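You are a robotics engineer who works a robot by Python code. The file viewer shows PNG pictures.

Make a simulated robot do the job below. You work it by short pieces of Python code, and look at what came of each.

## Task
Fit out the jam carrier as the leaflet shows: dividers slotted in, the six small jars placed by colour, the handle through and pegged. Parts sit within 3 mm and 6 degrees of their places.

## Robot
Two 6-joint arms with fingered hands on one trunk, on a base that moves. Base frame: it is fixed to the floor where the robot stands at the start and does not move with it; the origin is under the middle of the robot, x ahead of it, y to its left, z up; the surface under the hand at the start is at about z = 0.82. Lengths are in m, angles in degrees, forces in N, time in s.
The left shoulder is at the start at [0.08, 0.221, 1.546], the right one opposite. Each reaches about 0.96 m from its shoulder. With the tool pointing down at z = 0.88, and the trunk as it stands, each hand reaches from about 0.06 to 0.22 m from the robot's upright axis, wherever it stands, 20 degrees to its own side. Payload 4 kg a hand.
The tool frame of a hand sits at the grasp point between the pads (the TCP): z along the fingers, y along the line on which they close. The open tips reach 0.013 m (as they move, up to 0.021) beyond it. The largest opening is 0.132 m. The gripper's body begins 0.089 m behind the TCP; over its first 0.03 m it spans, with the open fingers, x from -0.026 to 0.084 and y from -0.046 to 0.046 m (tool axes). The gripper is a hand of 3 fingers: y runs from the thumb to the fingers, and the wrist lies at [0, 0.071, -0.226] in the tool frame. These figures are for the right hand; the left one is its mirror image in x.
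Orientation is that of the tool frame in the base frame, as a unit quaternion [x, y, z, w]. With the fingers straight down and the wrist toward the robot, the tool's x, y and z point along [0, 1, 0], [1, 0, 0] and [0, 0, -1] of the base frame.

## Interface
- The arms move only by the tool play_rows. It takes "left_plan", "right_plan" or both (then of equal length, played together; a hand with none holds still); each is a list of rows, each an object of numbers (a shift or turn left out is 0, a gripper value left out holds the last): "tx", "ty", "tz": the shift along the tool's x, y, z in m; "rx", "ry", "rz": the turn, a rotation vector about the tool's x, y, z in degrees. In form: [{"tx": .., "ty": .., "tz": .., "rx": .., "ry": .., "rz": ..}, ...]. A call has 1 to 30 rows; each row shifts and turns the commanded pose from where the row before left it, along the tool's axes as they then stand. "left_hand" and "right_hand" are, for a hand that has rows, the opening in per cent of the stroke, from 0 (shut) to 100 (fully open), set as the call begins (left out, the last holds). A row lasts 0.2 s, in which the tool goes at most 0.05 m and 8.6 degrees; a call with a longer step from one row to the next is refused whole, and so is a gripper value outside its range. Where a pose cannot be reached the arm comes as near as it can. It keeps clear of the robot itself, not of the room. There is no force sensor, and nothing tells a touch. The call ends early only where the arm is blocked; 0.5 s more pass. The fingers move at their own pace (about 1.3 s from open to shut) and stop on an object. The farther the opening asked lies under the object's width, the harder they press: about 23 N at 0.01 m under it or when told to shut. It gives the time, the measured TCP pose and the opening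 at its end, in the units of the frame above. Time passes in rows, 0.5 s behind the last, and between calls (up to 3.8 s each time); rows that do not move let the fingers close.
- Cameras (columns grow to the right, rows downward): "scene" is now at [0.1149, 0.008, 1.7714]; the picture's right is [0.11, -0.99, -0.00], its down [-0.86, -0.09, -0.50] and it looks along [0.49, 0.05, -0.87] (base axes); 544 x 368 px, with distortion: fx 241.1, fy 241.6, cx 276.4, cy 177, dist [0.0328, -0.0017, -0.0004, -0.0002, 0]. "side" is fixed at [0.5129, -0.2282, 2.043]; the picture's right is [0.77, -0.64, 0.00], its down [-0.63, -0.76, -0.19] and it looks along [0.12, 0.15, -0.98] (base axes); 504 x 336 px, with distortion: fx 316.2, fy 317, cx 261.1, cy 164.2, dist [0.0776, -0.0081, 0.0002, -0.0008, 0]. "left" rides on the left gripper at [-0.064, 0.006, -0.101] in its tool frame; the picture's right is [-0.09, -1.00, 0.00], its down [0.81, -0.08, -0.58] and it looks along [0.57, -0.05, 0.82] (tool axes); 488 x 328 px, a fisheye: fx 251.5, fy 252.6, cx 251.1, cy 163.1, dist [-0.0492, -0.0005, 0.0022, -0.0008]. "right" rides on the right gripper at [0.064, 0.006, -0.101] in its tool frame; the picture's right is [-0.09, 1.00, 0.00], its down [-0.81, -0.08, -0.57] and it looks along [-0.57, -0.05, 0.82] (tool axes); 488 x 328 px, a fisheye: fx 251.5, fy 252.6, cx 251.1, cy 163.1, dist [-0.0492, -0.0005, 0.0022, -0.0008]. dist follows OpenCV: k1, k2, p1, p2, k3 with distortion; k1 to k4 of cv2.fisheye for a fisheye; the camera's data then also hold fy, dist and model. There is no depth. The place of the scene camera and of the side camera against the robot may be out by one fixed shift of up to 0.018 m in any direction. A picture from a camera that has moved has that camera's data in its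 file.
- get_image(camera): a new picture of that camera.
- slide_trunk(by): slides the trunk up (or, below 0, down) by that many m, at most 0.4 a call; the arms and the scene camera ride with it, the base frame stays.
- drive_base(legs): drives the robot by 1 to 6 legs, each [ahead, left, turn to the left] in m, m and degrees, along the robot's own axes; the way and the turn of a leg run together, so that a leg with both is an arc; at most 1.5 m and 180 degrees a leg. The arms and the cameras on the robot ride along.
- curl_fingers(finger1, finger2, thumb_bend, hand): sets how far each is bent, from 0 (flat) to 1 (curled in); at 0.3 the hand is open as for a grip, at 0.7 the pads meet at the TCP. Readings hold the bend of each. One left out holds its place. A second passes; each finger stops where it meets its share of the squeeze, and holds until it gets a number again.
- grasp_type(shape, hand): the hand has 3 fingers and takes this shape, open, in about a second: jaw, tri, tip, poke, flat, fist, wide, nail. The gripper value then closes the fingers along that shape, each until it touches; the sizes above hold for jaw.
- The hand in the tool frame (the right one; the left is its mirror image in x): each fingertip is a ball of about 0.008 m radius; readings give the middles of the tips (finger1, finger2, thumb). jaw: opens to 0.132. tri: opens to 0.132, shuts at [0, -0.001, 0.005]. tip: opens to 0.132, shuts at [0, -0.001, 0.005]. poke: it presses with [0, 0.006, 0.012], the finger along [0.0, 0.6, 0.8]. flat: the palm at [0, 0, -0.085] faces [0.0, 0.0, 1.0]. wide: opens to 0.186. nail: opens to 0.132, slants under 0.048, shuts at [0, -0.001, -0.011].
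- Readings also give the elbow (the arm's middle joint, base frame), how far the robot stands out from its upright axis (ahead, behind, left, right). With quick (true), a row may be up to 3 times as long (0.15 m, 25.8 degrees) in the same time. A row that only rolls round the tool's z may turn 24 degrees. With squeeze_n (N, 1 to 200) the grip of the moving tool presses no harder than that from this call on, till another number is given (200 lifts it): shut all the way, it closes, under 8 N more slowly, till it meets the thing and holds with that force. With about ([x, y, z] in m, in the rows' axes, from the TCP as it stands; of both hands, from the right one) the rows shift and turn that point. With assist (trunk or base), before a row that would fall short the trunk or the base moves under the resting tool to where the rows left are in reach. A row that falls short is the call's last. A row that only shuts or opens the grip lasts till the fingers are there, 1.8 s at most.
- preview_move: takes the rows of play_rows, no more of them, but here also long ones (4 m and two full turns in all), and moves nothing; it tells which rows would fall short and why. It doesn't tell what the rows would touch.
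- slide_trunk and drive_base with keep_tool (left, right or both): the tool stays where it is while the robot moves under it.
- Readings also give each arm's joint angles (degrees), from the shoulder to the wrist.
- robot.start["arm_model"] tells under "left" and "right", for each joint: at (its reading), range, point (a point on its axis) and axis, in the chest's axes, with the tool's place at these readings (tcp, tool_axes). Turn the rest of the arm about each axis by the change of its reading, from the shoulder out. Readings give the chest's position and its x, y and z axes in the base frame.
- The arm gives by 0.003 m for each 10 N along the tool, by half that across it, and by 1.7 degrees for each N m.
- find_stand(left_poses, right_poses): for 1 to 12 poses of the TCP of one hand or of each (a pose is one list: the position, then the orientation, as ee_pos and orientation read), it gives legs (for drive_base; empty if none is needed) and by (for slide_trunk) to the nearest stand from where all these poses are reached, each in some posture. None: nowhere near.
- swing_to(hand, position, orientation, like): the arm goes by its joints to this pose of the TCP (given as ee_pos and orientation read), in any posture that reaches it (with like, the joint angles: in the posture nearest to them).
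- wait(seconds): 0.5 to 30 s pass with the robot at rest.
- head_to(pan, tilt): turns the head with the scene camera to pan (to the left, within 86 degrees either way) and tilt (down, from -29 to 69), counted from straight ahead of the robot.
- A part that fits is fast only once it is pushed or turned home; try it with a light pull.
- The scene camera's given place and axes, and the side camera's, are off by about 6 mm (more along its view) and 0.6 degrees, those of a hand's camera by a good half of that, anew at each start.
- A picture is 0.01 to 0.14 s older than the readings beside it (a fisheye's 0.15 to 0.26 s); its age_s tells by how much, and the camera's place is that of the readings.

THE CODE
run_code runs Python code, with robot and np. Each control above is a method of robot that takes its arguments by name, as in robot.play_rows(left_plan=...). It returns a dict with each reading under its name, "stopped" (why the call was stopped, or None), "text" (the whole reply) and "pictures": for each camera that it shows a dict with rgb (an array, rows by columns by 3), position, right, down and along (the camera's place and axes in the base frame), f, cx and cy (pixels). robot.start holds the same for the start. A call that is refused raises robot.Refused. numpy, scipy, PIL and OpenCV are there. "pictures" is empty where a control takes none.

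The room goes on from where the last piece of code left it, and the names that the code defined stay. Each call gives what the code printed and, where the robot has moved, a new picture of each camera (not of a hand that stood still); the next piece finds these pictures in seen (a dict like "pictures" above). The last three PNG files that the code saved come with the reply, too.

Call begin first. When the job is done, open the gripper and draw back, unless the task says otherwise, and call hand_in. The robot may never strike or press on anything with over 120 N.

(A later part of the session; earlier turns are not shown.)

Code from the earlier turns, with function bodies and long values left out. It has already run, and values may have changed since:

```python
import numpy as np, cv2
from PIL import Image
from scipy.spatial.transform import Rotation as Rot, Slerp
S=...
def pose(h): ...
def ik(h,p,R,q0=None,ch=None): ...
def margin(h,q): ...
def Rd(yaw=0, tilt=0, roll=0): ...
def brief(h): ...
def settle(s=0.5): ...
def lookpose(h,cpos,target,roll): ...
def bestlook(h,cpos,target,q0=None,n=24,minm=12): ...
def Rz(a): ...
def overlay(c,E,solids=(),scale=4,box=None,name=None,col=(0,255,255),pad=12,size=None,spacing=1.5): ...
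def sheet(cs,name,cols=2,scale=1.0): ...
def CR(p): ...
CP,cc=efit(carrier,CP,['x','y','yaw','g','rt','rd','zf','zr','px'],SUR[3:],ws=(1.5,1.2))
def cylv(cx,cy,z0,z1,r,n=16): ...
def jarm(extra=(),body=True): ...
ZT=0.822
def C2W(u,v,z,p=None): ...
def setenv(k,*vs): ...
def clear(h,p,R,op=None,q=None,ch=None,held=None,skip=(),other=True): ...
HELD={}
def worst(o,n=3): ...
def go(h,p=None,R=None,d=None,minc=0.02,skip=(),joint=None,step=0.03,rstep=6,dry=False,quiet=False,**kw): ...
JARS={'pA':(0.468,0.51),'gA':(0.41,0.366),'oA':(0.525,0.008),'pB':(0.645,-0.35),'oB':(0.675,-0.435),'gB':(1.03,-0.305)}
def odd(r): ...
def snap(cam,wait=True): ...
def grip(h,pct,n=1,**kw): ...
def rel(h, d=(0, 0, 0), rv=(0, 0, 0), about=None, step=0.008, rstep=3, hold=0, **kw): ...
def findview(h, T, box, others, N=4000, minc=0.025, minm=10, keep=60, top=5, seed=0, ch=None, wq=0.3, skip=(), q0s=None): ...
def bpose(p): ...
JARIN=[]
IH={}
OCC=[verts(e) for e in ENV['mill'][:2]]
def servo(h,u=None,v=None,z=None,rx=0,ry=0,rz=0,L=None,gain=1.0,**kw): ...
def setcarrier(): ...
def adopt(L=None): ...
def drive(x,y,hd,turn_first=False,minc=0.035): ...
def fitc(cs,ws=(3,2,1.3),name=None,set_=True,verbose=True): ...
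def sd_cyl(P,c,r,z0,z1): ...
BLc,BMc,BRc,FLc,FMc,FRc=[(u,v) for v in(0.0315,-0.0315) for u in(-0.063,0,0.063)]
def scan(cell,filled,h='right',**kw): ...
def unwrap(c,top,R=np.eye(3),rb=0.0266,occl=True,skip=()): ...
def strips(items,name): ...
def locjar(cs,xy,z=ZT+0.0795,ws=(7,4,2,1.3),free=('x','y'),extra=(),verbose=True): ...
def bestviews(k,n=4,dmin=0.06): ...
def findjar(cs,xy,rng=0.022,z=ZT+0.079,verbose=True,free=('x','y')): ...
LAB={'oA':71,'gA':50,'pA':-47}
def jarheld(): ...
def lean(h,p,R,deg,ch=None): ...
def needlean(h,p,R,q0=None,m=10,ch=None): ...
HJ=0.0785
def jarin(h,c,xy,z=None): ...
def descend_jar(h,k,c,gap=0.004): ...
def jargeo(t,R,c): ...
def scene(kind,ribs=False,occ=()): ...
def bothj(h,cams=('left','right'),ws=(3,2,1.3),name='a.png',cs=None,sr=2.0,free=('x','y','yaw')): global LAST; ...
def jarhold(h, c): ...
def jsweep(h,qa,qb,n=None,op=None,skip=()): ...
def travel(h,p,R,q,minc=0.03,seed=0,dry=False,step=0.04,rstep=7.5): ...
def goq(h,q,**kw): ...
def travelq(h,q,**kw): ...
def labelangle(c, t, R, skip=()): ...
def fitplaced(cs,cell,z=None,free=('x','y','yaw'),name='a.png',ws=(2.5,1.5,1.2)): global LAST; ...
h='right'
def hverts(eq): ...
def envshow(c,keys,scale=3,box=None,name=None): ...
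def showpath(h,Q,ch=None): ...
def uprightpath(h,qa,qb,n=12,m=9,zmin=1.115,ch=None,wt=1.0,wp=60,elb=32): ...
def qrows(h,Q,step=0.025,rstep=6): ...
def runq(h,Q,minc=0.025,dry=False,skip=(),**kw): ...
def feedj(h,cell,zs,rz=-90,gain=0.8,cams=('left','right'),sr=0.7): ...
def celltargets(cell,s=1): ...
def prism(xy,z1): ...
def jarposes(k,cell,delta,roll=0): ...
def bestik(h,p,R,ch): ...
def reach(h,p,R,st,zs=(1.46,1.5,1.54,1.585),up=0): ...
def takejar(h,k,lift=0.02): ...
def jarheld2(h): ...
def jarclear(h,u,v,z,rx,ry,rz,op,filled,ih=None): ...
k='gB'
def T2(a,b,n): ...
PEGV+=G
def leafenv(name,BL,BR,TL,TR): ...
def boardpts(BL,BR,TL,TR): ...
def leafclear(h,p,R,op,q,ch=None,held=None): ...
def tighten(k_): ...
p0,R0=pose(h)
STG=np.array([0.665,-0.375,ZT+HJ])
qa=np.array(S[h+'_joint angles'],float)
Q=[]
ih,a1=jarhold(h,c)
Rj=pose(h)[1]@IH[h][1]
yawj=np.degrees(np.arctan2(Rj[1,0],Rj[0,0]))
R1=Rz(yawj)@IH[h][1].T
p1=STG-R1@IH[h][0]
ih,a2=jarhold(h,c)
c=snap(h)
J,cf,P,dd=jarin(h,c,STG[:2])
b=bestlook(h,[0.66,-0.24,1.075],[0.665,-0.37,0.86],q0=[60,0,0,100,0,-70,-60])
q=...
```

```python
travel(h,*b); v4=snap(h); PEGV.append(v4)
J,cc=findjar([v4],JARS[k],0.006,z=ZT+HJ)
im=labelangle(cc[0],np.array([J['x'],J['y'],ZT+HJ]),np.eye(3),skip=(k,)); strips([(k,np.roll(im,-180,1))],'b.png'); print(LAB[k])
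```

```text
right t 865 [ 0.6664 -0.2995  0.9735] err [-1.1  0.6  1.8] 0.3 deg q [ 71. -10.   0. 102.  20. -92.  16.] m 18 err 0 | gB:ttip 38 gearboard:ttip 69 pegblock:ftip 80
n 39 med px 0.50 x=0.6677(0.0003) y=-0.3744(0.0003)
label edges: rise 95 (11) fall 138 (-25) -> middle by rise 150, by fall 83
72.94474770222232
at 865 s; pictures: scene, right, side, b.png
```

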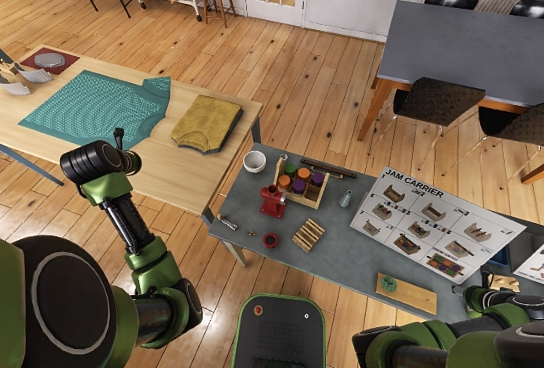

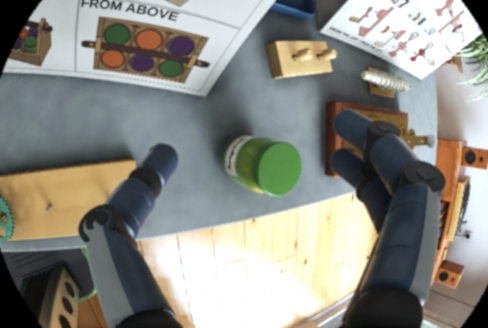

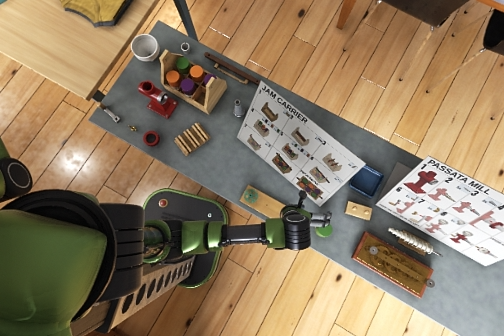

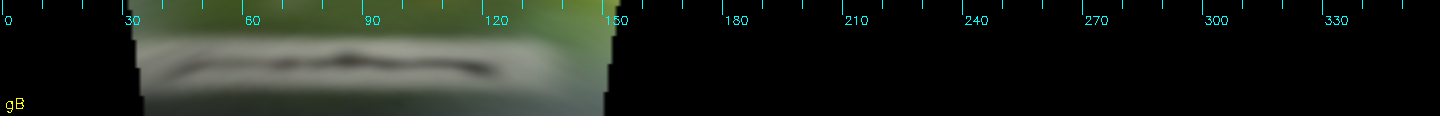

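```python
LAB[k]=82; DEL,ROLL=-20.5,6; JARS[k]=(0.6668,-0.3738)
pg,Rg,pp,Rp=jarposes(k,FRc,DEL,ROLL)
Rl,q,deg=needlean(h,pg+[0,0,0.085],Rg,[62,14,0,80,-39,-100,-90],m=8); print(deg,q)
travel(h,pg+[0,0,0.085],Rl,q)
go(h,pg+[0,0,0.04],Rg,minc=0.015,step=0.012)
c1=snap(h); J,cc=findjar([c1],JARS[k],0.006,z=ZT+HJ); JARS[k]=(J['x'],J['y'])
c4,J,cf=descend_jar(h,k,c1); PEGV+=[c1,c4]
overlay(cf,*jarm()(J,cf),scale=3,box=(0,0,488,328),name='b.png',spacing=3); brief(h)
```

```text
0 [ 63.4329  13.1721   0.      80.2742 -39.5204 -97.3877 -96.0095]
right t 870 [ 0.6655 -0.3747  0.9864] err [-0.9 -0.4  1.9] 0.4 deg q [ 63.  13.   0.  80. -39. -97. -96.] m 12 err 0 | gB:ftip 71 leaflet:finger 85 pegblock:ftip 86
right t 872 [ 0.6654 -0.374   0.9377] err [-1.   0.3 -1.8] 0.2 deg q [ 63.  14.   0.  71. -39. -91. -91.] m 17 err 0 | gB:ftip 26 leaflet:finger 62 gearboard:ftip 64
n 56 med px 0.48 x=0.6684(0.0002) y=-0.3739(0.0001)
to go [ 0.0026 -0.0005 -0.0388]
to go [ 0.0001 -0.0007 -0.0043]
to go [ 0.      0.0002 -0.0002] jar [ 0.6688 -0.374   0.9005]
t 875.6 right p [ 0.6682 -0.3757  0.8994] z [-0.083  0.062 -0.995] yaw 61.8 open 0.0802 q [63.8, 15.4, 0.0, 62.7, -39.4, -85.0, -86.6]
at 876 s; pictures: scene, right, side, b.png
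```

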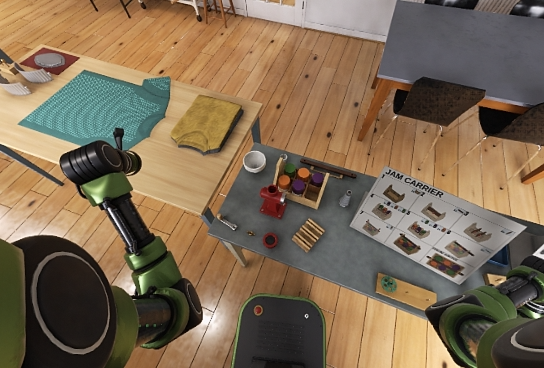

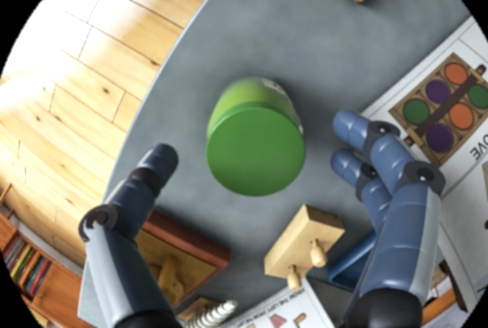

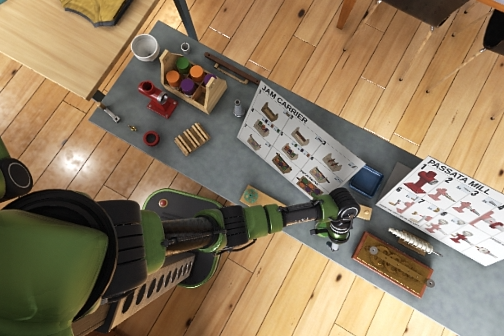

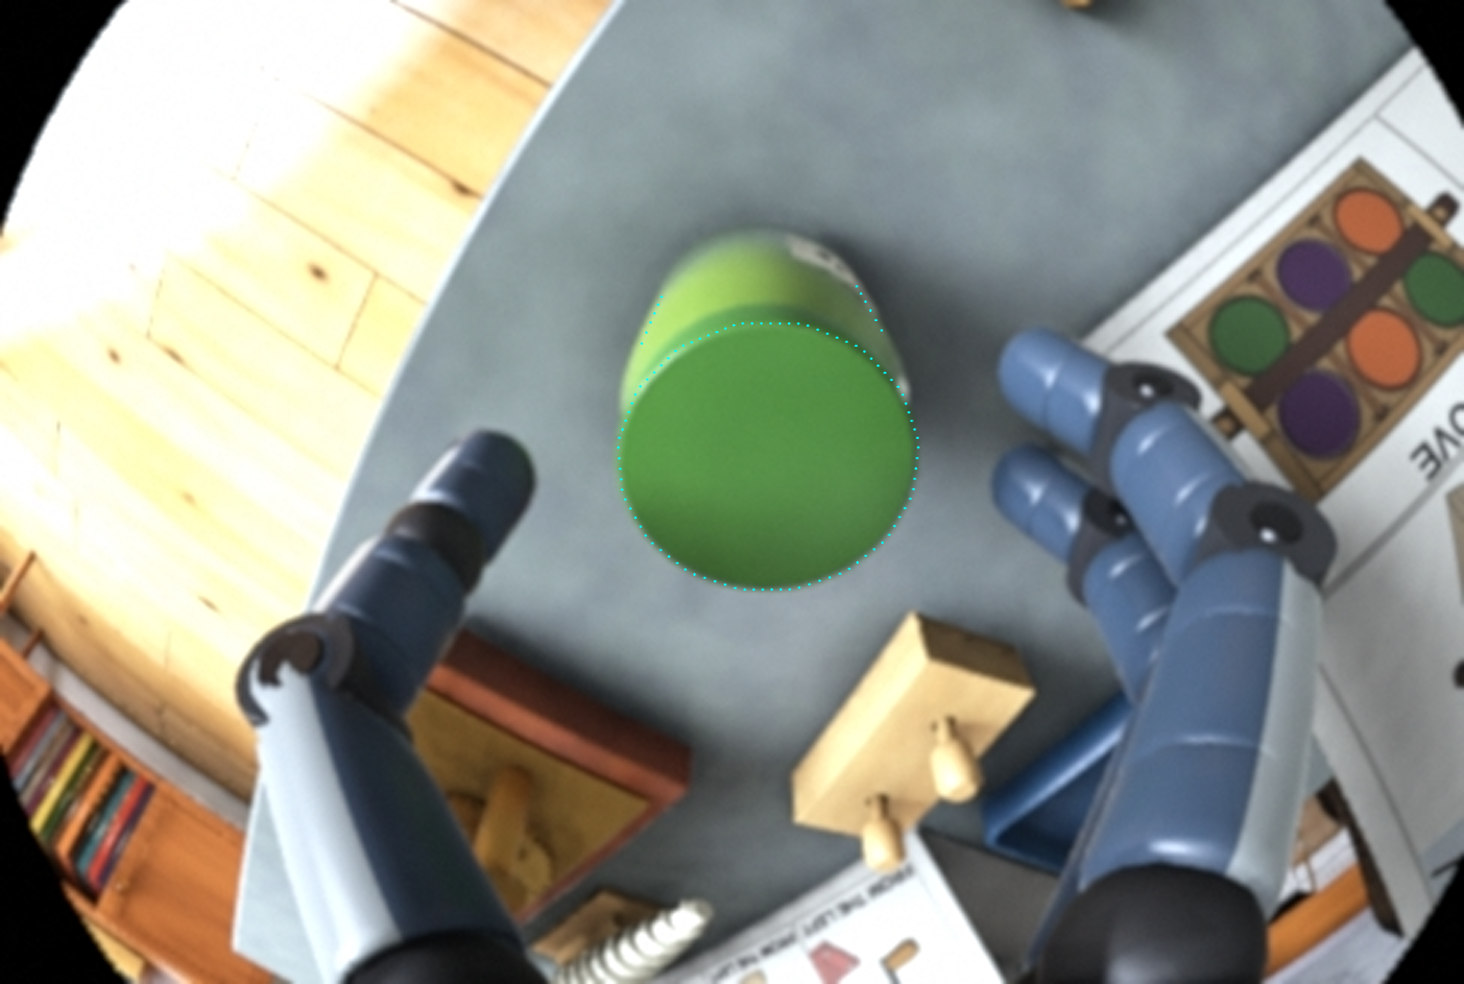

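```python
c=takejar(h,k,lift=0.02); HELD[h]=jarheld2(h)
go(h,d=[-0.015,0.02,0.07],minc=0.01,skip=('table',),step=0.02)
qa=np.array(S[h+'_joint angles'],float)
qm,e=ik(h,np.array([0.64,-0.22,1.08]),Rd(95,1,ROLL),[45,0,0,115,-40,-95,-115]); qm2,e2=ik(h,np.array([0.63,0.02,1.11]),Rd(145,1,ROLL),[5,-5,0,120,-35,-95,-125])
qe,e3=ik(h,pp+CR(CP)@[-0.014,0,0.21],Rp,[-22,24,0,90,-35,-95,-130]); print(e,e2,e3)
Q=[qm,qm2]+uprightpath(h,qm2,qe,n=4,zmin=1.125)[1:]; showpath(h,Q)
runq(h,Q)
c=snap(h); ih,a1=jarhold(h,c); Image.fromarray(a1).save('a.png')
OCC.append(cylv(*pose(h)[0][:2],pose(h)[0][2]-0.08,pose(h)[0][2],0.03)); fitc([c],name='b.png'); OCC.pop()
pg,Rg,pp,Rp=jarposes(k,FRc,DEL,ROLL)
T=[C2W(FRc[0]+du,FRc[1]+dv,0.887) for du,dv in((-.027,-.029),(.027,-.029))]+[C2W(FRc[0],FRc[1]-0.027,z) for z in(0.89,0.91,0.93,0.96)]+[C2W(FRc[0]+0.024,FRc[1]-0.012,z) for z in(0.90,0.93)]+[C2W(FRc[0]-0.026,FRc[1],z) for z in(0.92,0.95)]
V=findview('left',T,[(-0.05,0.14),(-0.30,-0.12),(0.93,1.1)],[(pp+[0,0,0.19],Rp),(pp,Rp),(pp+[0,0,0.068],Rp)],N=8000,minc=0.035,seed=1,top=6)
```

```text
[ 0.6671 -0.3724  0.9005] [-0.0016  0.0018  0.0002] 0.0421
[ 0.0022  0.0015 -0.001 ]
held: change mm [ 1.7  0.8 -3.8] deg [ 1.  -1.6  0.1] open 0.0421
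right t 882 [ 0.6532 -0.3548  0.9906] err [-0.2  1.1  0.1] 0.0 deg q [ 62.  10.   0.  86. -40. -99. -96.] m 16 err 0 | leaflet:held 51 pegblock:held 59 gearboard:held 60
2.956335702308584e-12 2.893000297312922e-13 5.474144266538402e-13
[  43.   -3.    0.  115.  -41. -104. -118.] [ 0.64 -0.22  1.08] tilt 6 g in tool [-0.1  -0.02  0.99] leaflet:held 121 gearboard:held 136 tray:held 139
[   2.   -4.    0.  121.  -39. -103. -128.] [0.63 0.02 1.11] tilt 6 g in tool [-0.1  -0.02  0.99] leaflet:held 113 cone:held 142 carrier:finger 158
[  -5.    3.    0.  118.  -36.  -99. -128.] [0.653 0.102 1.13 ] tilt 1 g in tool [-0.01 -0.    1.  ] leaflet:held 88 carrier:held 119 cone:held 124
[ -12.    9.    0.  110.  -35.  -97. -129.] [0.657 0.179 1.128] tilt 1 g in tool [-0.01 -0.    1.  ] carrier:held 61 leaflet:held 90 cone:held 123
[ -18.   16.    0.  101.  -35.  -95. -129.] [0.656 0.254 1.134] tilt 1 g in tool [-0.01 -0.    1.  ] carrier:held 65 mill:held 107 leaflet:held 128
[ -24.   24.    0.   87.  -36.  -94. -129.] [0.642 0.313 1.121] tilt 6 g in tool [-0.1  -0.02  0.99] carrier:held 53 mill:held 68 cone:held 117
rows 32 carrier:held 52 gearboard:held 58 mill:held 66
t 889.8 right p [0.6452 0.3133 1.1175] z [-0.022 -0.113 -0.993] yaw 177.8 open 0.0411 q [-23.9, 23.5, 0.0, 88.0, -36.4, -93.8, -129.5]
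held: change mm [-1.4 -1.  -0.7] deg [-0.8  0.3 -0.1] open 0.0411
carrier 0.6555 0.3688 18.44 d mm 0.2 -0.5 dyaw 0.01
0 s 0.83 xxxxxxxxxx cam [ 0.102 -0.251  0.993] [-31.  -5.   0.  83.  14. -55. -27.] mill:box 37 other: 44
1 s 0.82 xxxxxxxxxx cam [ 0.123 -0.25   0.988] [-35.  -4.   0.  82.   9. -58. -14.] other: 37 rack:ttip 40
2 s 0.79 xxxxxxxxxx cam [ 0.132 -0.233  0.976] [-35.  -4.   0.  69.  38. -22. -34.] other: 37 carrier:ttip 40
3 s 0.77 xxxxxxxxxx cam [ 0.097 -0.265  0.984] [-32.  -7.   0.  85.   8. -49. -37.] mill:box 37 other: 57
4 s 0.77 xxxxxxxxxx cam [ 0.09  -0.267  0.98 ] [-32. -11.   0.  85.   6. -39. -17.] other: 43 rack:thumb 50
5 s 0.77 xxxxxxxxxx cam [ 0.091 -0.269  0.965] [-35. -12.   0.  83.  -3. -35.  -1.] rack:thumb 35 ring:thumb 38
at 890 s; pictures: scene, right, side, a.png, b.png
```

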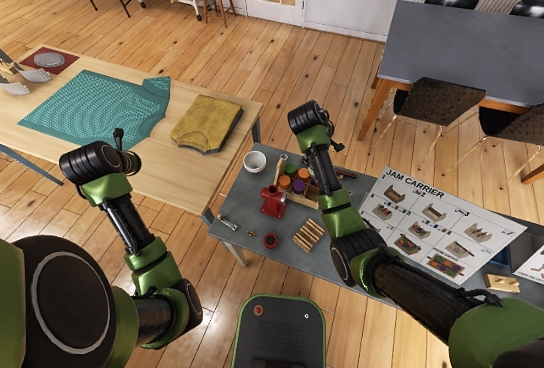

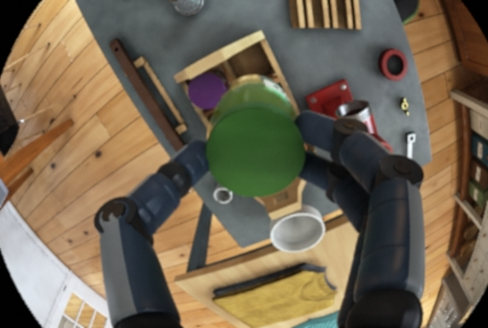

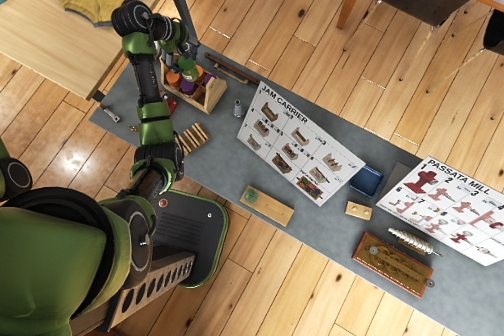

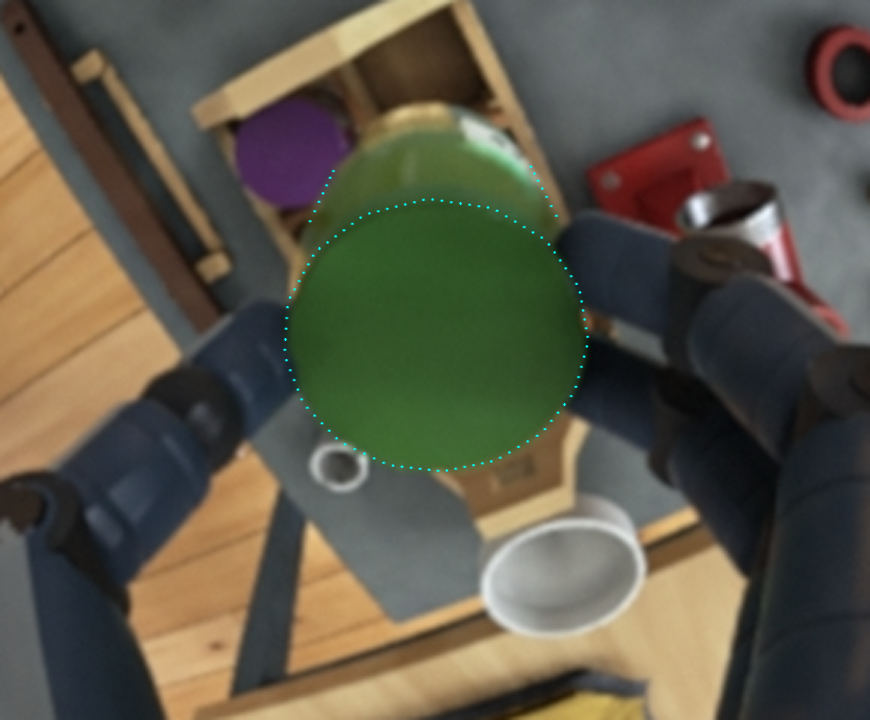

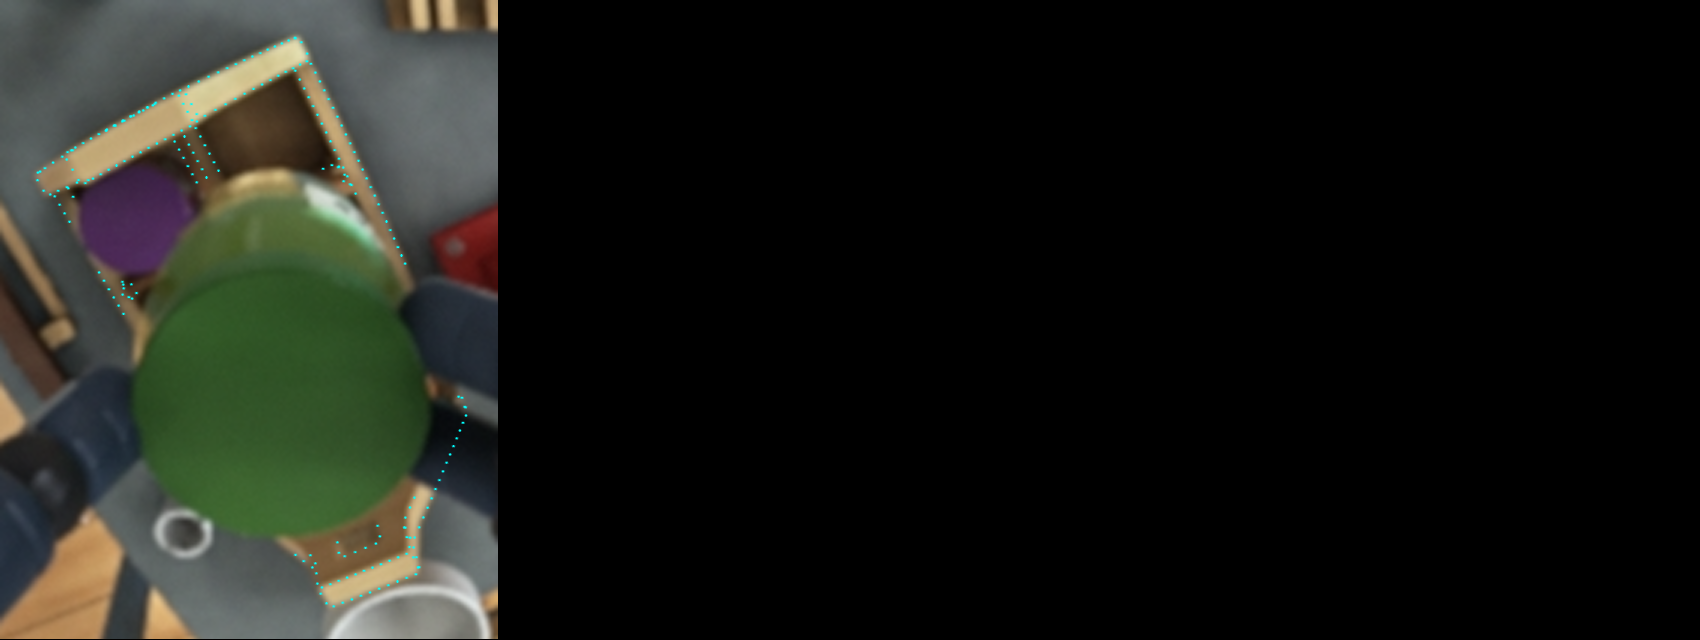

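```python
IH[h]=(np.array([0.0007,0.0005,-0.0018]),IH[h][1]); HELD[h]=jarheld2(h)
travel('left',*V[3])
go(h,pp+CR(CP)@[-0.014,0,0.175],Rp,minc=0.008,step=0.02)
go(h,pp+CR(CP)@[-0.013,0,0.10],Rp,minc=0.008,step=0.015)
L=bothj(h,sr=1.2)
t,R=bpose(L['p']); im=labelangle(L['cc'][0],t,R,skip=('carrier',)); strips([(k,im)],'b.png')
```

```text
left t 897 [0.5488 0.2101 0.9493] err [ 0.6 -3.1 -3.5] 0.3 deg q [-32.  -7.   0.  85.   8. -49. -38.] m 38 err 0 | mill:box 37 rack:thumb 59 ring:thumb 63
right t 898 [0.6424 0.3128 1.0862] err [0.6 0.6 0. ] 0.3 deg q [ -24.   22.    0.   84.  -36.  -90. -126.] m 22 err 0 | carrier:held 19 mill:held 52 other:arm/arm 87
right t 900 [0.6399 0.3127 1.0104] err [-2.2  1.5 -0.8] 0.3 deg q [ -24.   21.    0.   73.  -37.  -80. -119.] m 26 err 0 | carrier:held 14 jin1:held 21 jin3:held 21
part in carrier: u 49.8 v -32.1 z 1012.8 mm | rx 0.07 ry -0.38 rz -90.04
  foot mm [ 49.9 -32.7 934.3] | carrier d -0.9 0.2 0.02 | in hand change mm [ 0.1  0.4 -0.3] deg [-0.4 -0.  -0. ] open 0.0405
label edges: rise 82 (38) fall 52 (-107) -> middle by rise 137, by fall -3
at 901 s; pictures: scene, right, left, side, a.png, b.png
```

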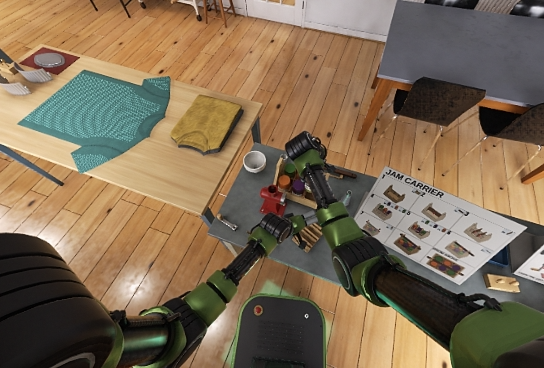

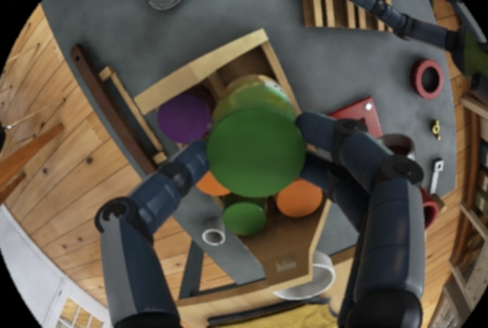

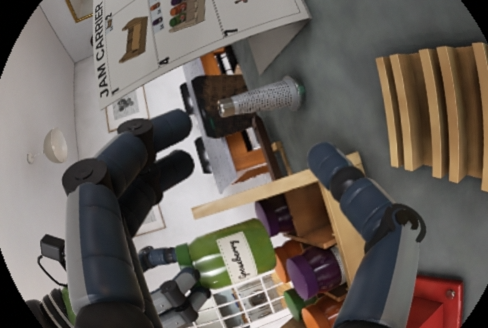

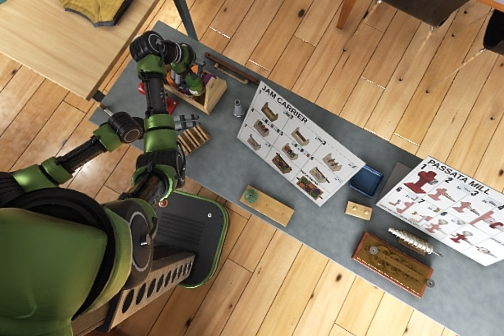

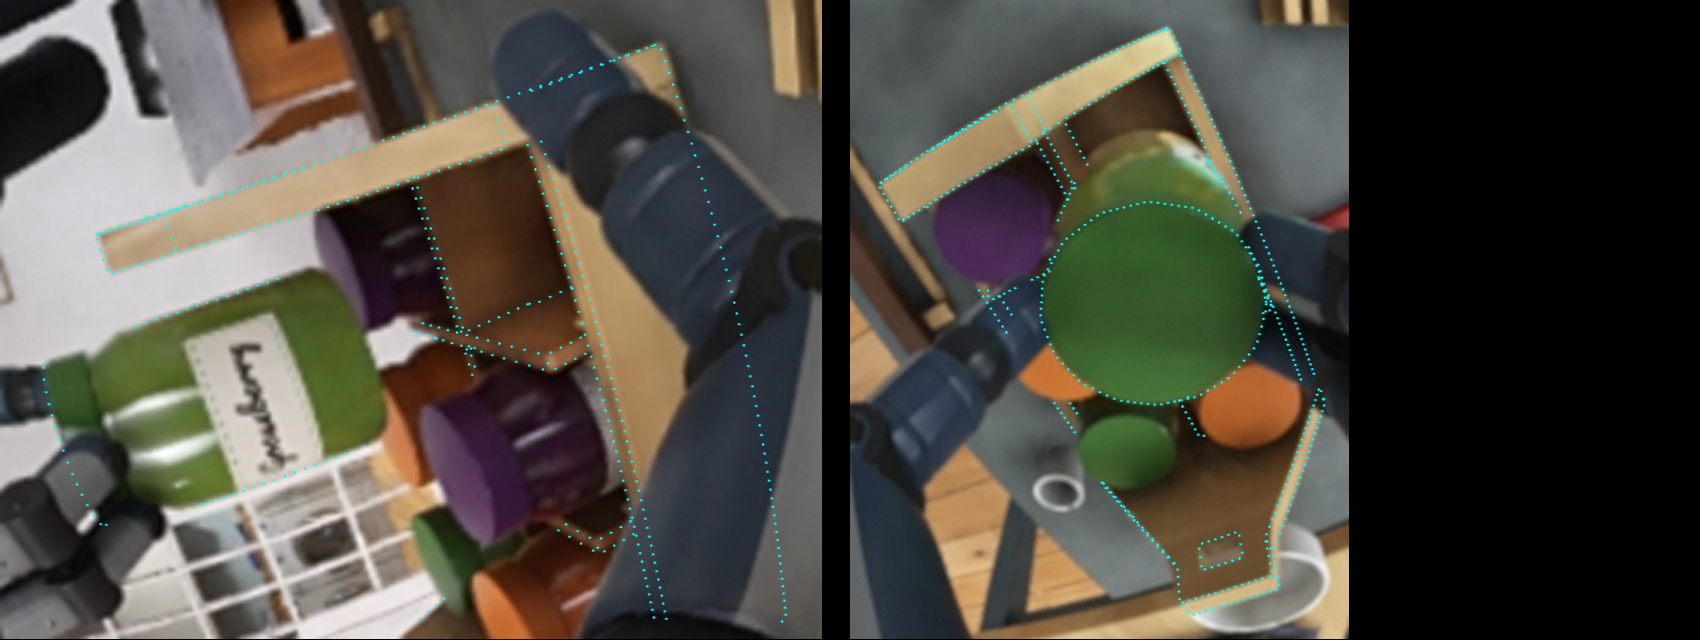

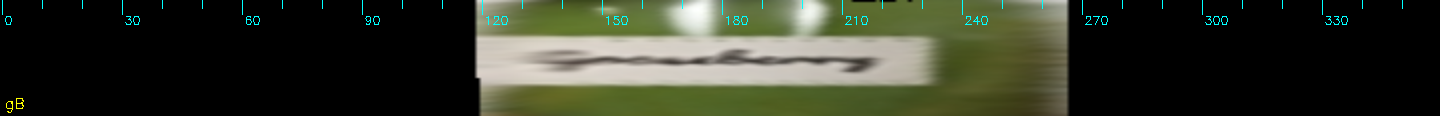

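```python
adopt(); IH[h]=((L['ih'][0]+IH[h][0])/2,IH[h][1])
for rz in (-92,-90.5,-89,-87.5):
    print(rz,[jarclear(h,0.0625,-0.0323,0.9145,0,0,rz,op,[(0.0637,0.0305),FMc],L['ih']) for op in (0.0405,0.0485)])
servo(h,0.058,-0.032,1.003,rx=0,ry=0,rz=-90,step=0.005)
L=bothj(h,sr=1.0,name=None)
servo(h,0.060,-0.032,0.975,rx=None,ry=None,rz=-90,step=0.008)
L=bothj(h,sr=1.2); print(worst(clear(h,*pose(h))))
```

```text
-92 ['jar0:ttip 1.4 carrier:thumb 3.0 in1:ftip 11.8', 'jar0:ttip -1.3 carrier:thumb 2.3 in1:ftip 11.8']
-90.5 ['jar0:ttip 0.9 carrier:thumb 4.4 in1:ftip 11.8', 'jar0:ttip -1.9 carrier:thumb 3.7 in1:ftip 11.8']
-89 ['jar0:ttip 0.4 carrier:thumb 5.8 in1:ftip 11.8', 'jar0:ttip -2.5 carrier:thumb 5.2 in1:ftip 11.8']
-87.5 ['jar0:ttip -0.1 carrier:thumb 7.2 in1:ftip 11.8', 'jar0:ttip -3.1 carrier:thumb 6.6 in1:ftip 11.8']
  -> move mm (u,v,z) [ 8.2  0.1 -9.8] rot [0.38 0.07 0.04]
part in carrier: u 57.7 v -32.4 z 1003.1 mm | rx 0.15 ry 0.70 rz -89.97
  foot mm [ 57.9 -31.4 924.6] | carrier d 0.9 -0.1 -0.12 | in hand change mm [-0.2  0.6  0. ] deg [ 0.6 -0.2  0.1] open 0.0405
  -> move mm (u,v,z) [  2.3   0.4 -28.1] rot [ 0.   -0.   -0.03]
part in carrier: u 60.7 v -31.7 z 975.7 mm | rx 0.46 ry 0.60 rz -89.86
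  foot mm [ 61.3 -30.9 897.2] | carrier d 0.8 0.0 -0.20 | in hand change mm [-0.3  0.4  0. ] deg [0.7 0.1 0.1] open 0.0405
carrier:thumb 8 mill:finger 44 jin3:ftip 48
at 904 s; pictures: scene, right, side, a.png
```

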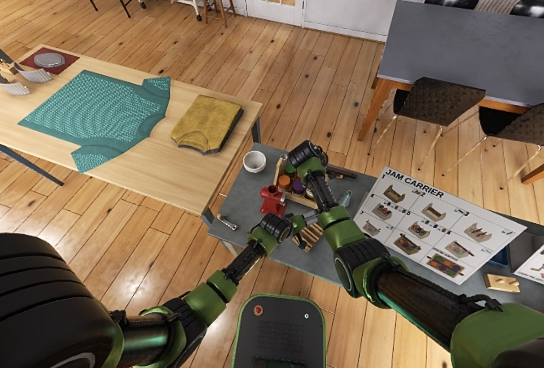

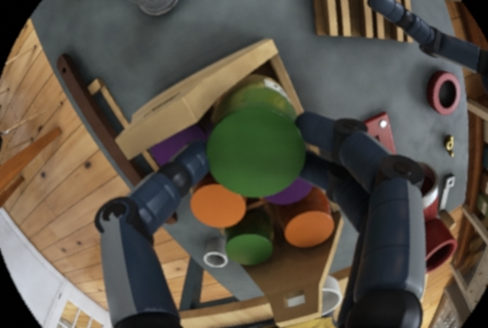

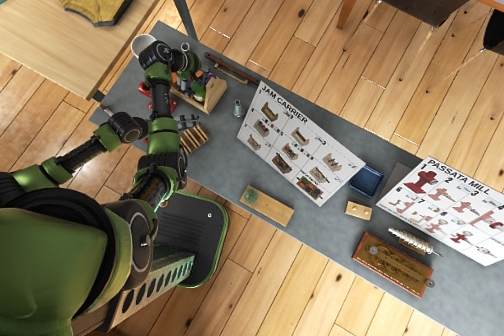

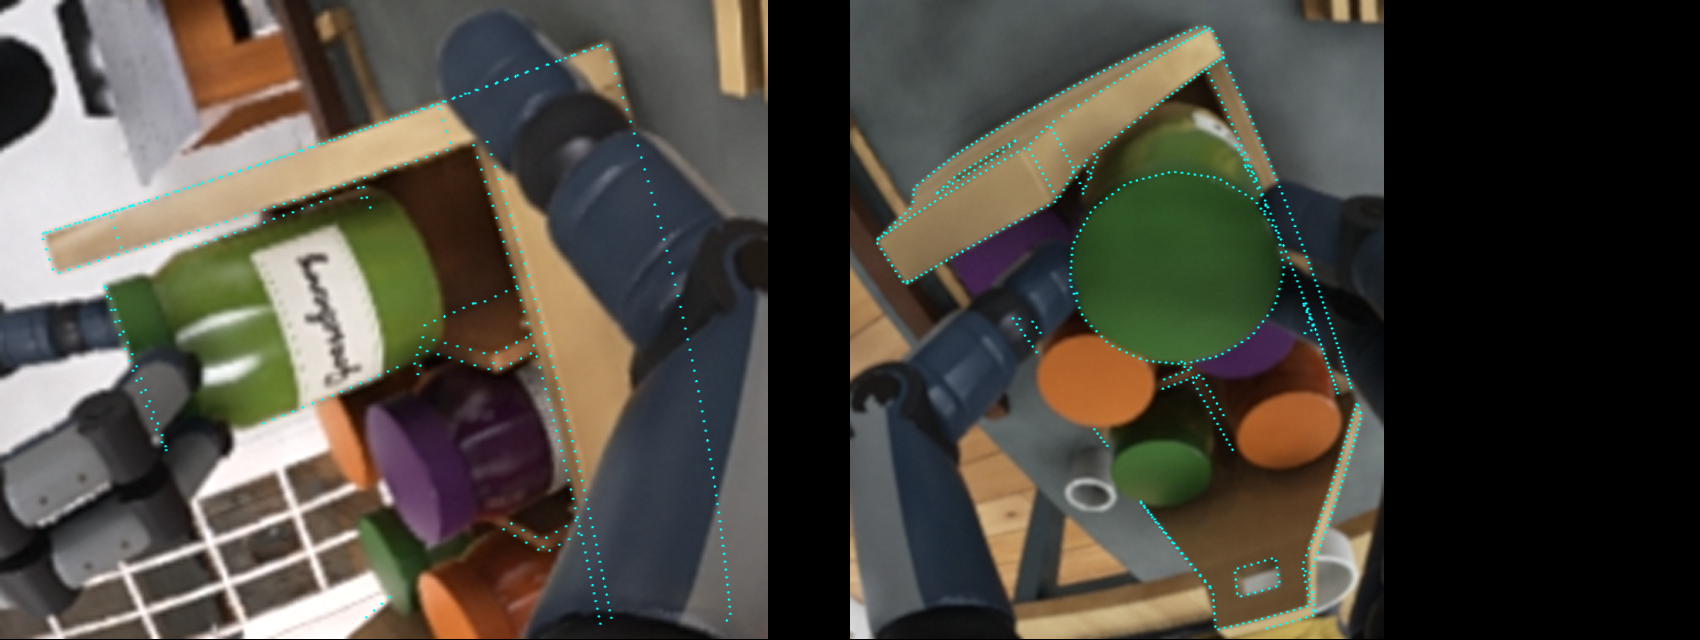

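```python
adopt(); IH[h]=((L['ih'][0]+IH[h][0])/2,Rot.from_rotvec([0.4,0,0],degrees=True).as_matrix()@IH[h][1])
tg=(0.0626,-0.0321)
servo(h,tg[0],tg[1],0.970,rx=0,ry=0,rz=-90.3,step=0.004); L=bothj(h,ws=(2,1.3),sr=1.0,name=None)
if abs(LAST['foot'][0]-tg[0])<0.0013 and abs(LAST['foot'][1]-tg[1])<0.0013: feedj(h,tg,[0.96,0.948,0.936,0.924],rz=-90.3,sr=1.0)
print(worst(clear(h,*pose(h))))
```

```text
-> move mm (u,v,z) [ 1.9 -0.4 -5.7] rot [-0.6   0.46 -0.43]
part in carrier: u 61.9 v -32.2 z 969.8 mm | rx 0.04 ry 0.26 rz -90.42
  foot mm [ 61.9 -31.8 891.3] | carrier d 0.3 0.2 0.19 | in hand change mm [-0.3  0.1  0.1] deg [0.2 0.1 0. ] open 0.0406
  -> move mm (u,v,z) [ 0.6 -0.1 -9.8] rot [ 0.   -0.    0.12]
part in carrier: u 62.7 v -31.5 z 960.5 mm | rx 0.52 ry -0.03 rz -90.42
  foot mm [ 63.5 -31.5 882. ] | carrier d -0.5 0.0 0.19 | in hand change mm [-0.4 -0.  -0.1] deg [0.  0.7 0. ] open 0.0406
  -> move mm (u,v,z) [ -0.5  -0.5 -12.5] rot [-0.   -0.    0.12]
part in carrier: u 62.6 v -32.1 z 947.5 mm | rx 0.37 ry -0.04 rz -90.29
  foot mm [ 63.2 -32.1 869. ] | carrier d -0.4 -0.4 0.04 | in hand change mm [-0.4 -0.1  0.1] deg [-0.1  0.6 -0. ] open 0.0406
  -> move mm (u,v,z) [ -0.3  -0.  -11.5] rot [ 0.   -0.   -0.01]
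part in carrier: u 62.0 v -32.6 z 936.4 mm | rx 0.03 ry 0.42 rz -90.20
  foot mm [ 62.1 -32.1 857.9] | carrier d -0.8 -0.2 -0.08 | in hand change mm [-0.5 -0.1  0.2] deg [0.2 0.1 0. ] open 0.0406
  -> move mm (u,v,z) [  0.4   0.1 -12.4] rot [-0.  -0.  -0.1]
part in carrier: u 62.4 v -30.9 z 923.7 mm | rx 0.07 ry 0.51 rz -90.17
  foot mm [ 62.5 -30.2 845.2] | carrier d -0.9 -0.2 -0.09 | in hand change mm [-0.1  0.1 -0.2] deg [0.3 0.1 0. ] open 0.0406
jin1:ttip 3 carrier:thumb 4 jin3:ftip 13
at 911 s; pictures: scene, right, side, a.png
```

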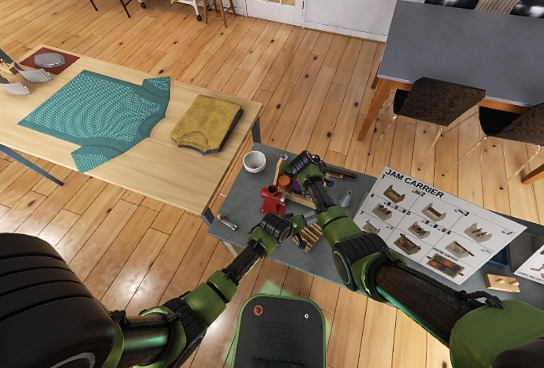

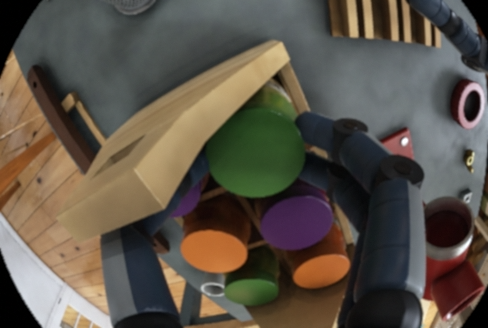

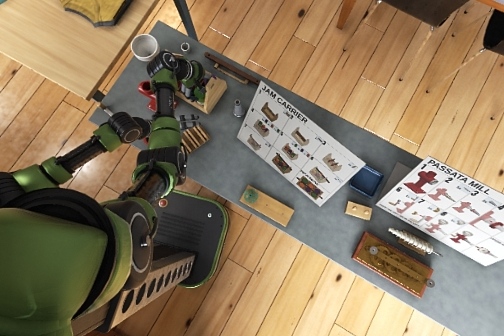

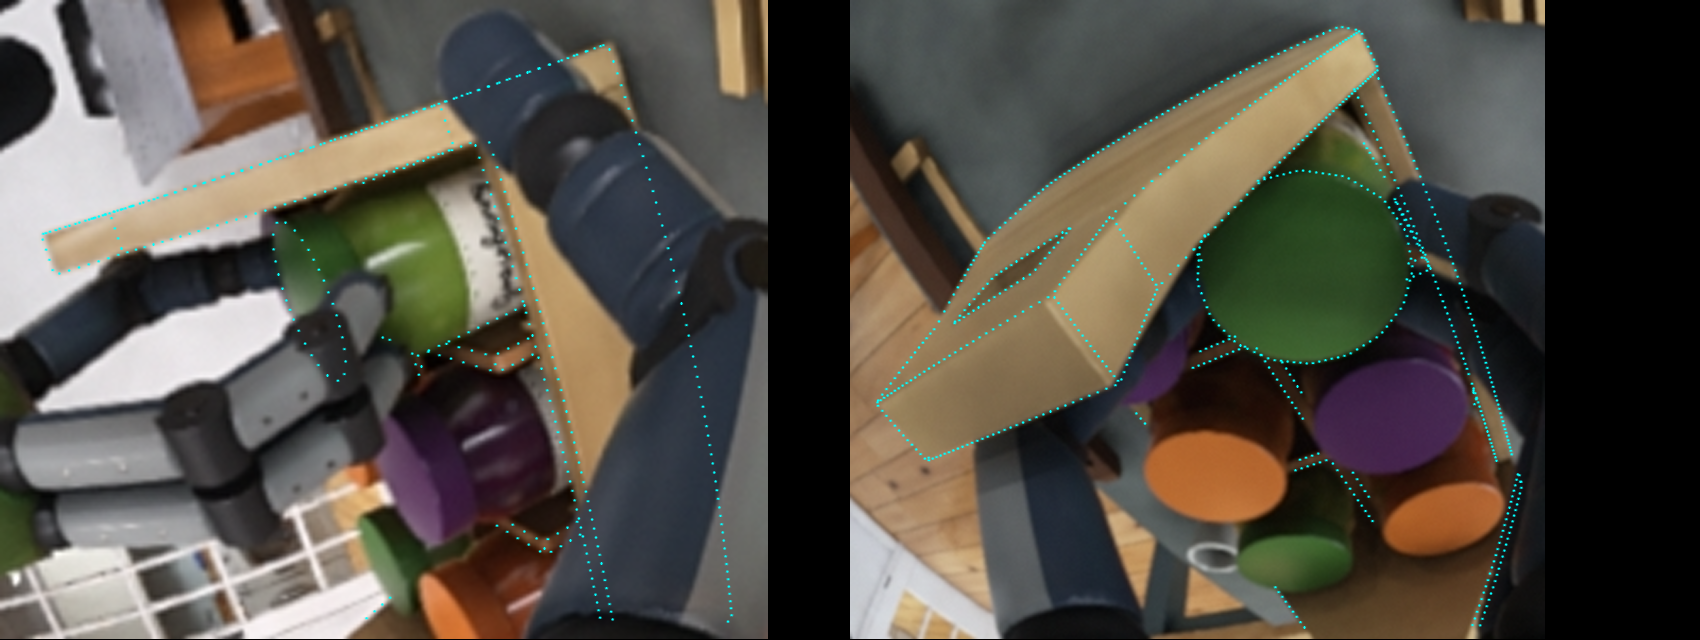

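```python
servo(h,0.0626,-0.0326,0.9205,rx=0,ry=0,rz=-90.6,step=0.003); L=bothj(h,ws=(2,1.3),sr=1.0,name=None)
servo(h,0.0626,-0.0326,0.915,rx=None,ry=None,rz=None,step=0.002); L=bothj(h,ws=(2,1.3),sr=1.0)
print(worst(clear(h,*pose(h))))
```

```text
-> move mm (u,v,z) [ 0.2 -1.7 -3.2] rot [-0.51  0.08 -0.43]
part in carrier: u 62.2 v -32.0 z 920.7 mm | rx -0.14 ry -0.00 rz -90.58
  foot mm [ 62.  -32.  842.2] | carrier d -0.8 -0.5 -0.25 | in hand change mm [-0.5 -0.1  0.1] deg [0.5 0.  0.1] open 0.0406
  -> move mm (u,v,z) [ 0.4 -0.6 -5.7] rot [-0. -0.  0.]
part in carrier: u 62.9 v -32.9 z 915.0 mm | rx -0.69 ry 0.56 rz -90.61
  foot mm [ 62.  -32.1 836.5] | carrier d -1.6 -0.3 -0.22 | in hand change mm [-0.3 -0.  -0.1] deg [ 0.7 -0.6  0. ] open 0.0408
jin1:ttip 2 carrier:thumb 4 in1:ftip 12
at 914 s; pictures: scene, right, side, a.png
```

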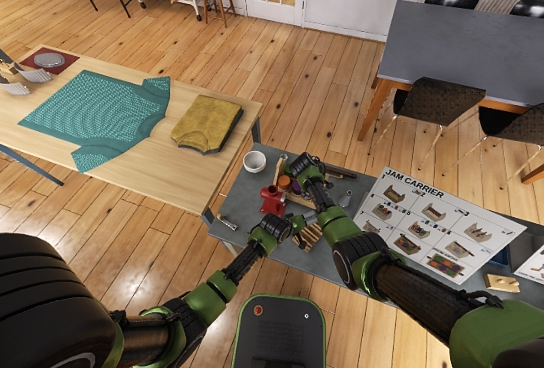

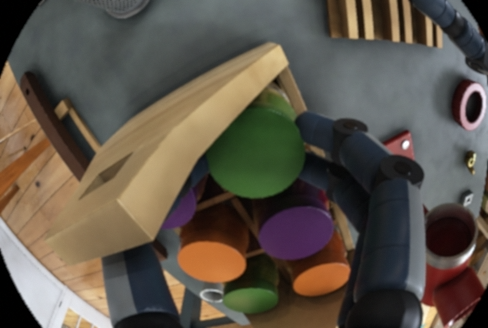

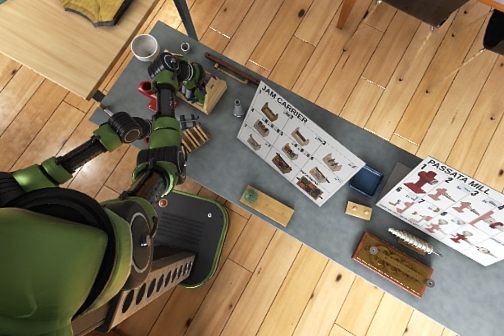

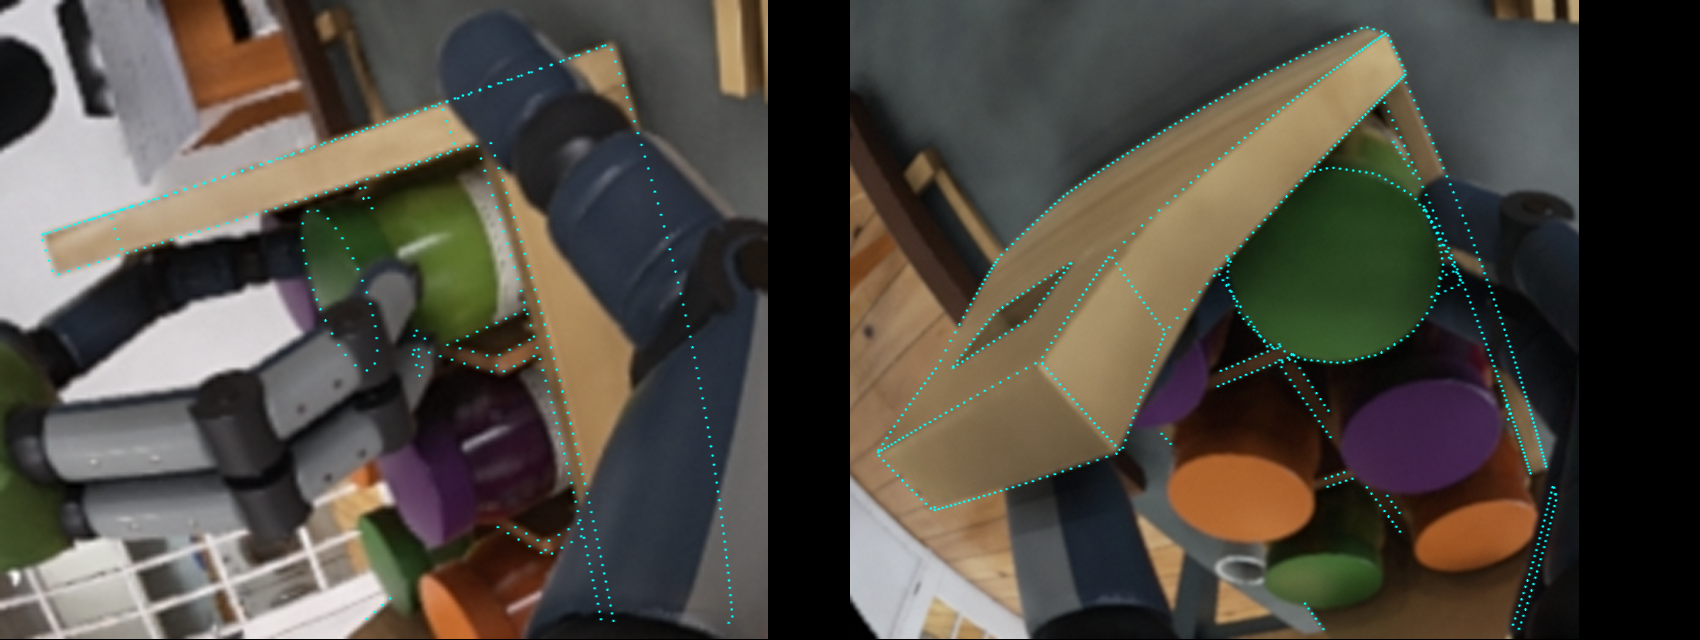

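```python
rel(h,[0,0,-0.0014],step=0.002)
grip(h,36.5,3); HELD.pop(h); print(S[h+'_opening'])
rel(h,[0,0,0.008],step=0.003)
rel(h,CR(CP)@[-0.002,0,0.012],step=0.004)
go(h,d=CR(CP)@[-0.016,0,0.09],minc=0.0005,step=0.015)
settle(); cs=[snap('left',False),snap('right',False)]
fitplaced(cs,FRc); adopt(); JARIN.append(FRc); setcarrier()
```

```text
0.0469
right t 920 [0.6356 0.3142 1.0221] err [-1.4 -1.1  2.4] 0.0 deg q [ -24.   22.    0.   74.  -36.  -82. -119.] m 33 err 0 | carrier:thumb 4 jin1:ttip 5 jin3:ftip 16
jar top in carrier mm [ 62.2 -32.8 913. ] off [-0.8 -1.3] | carrier 0.654 0.3682 17.9
at 920 s; pictures: scene, right, side, a.png
```

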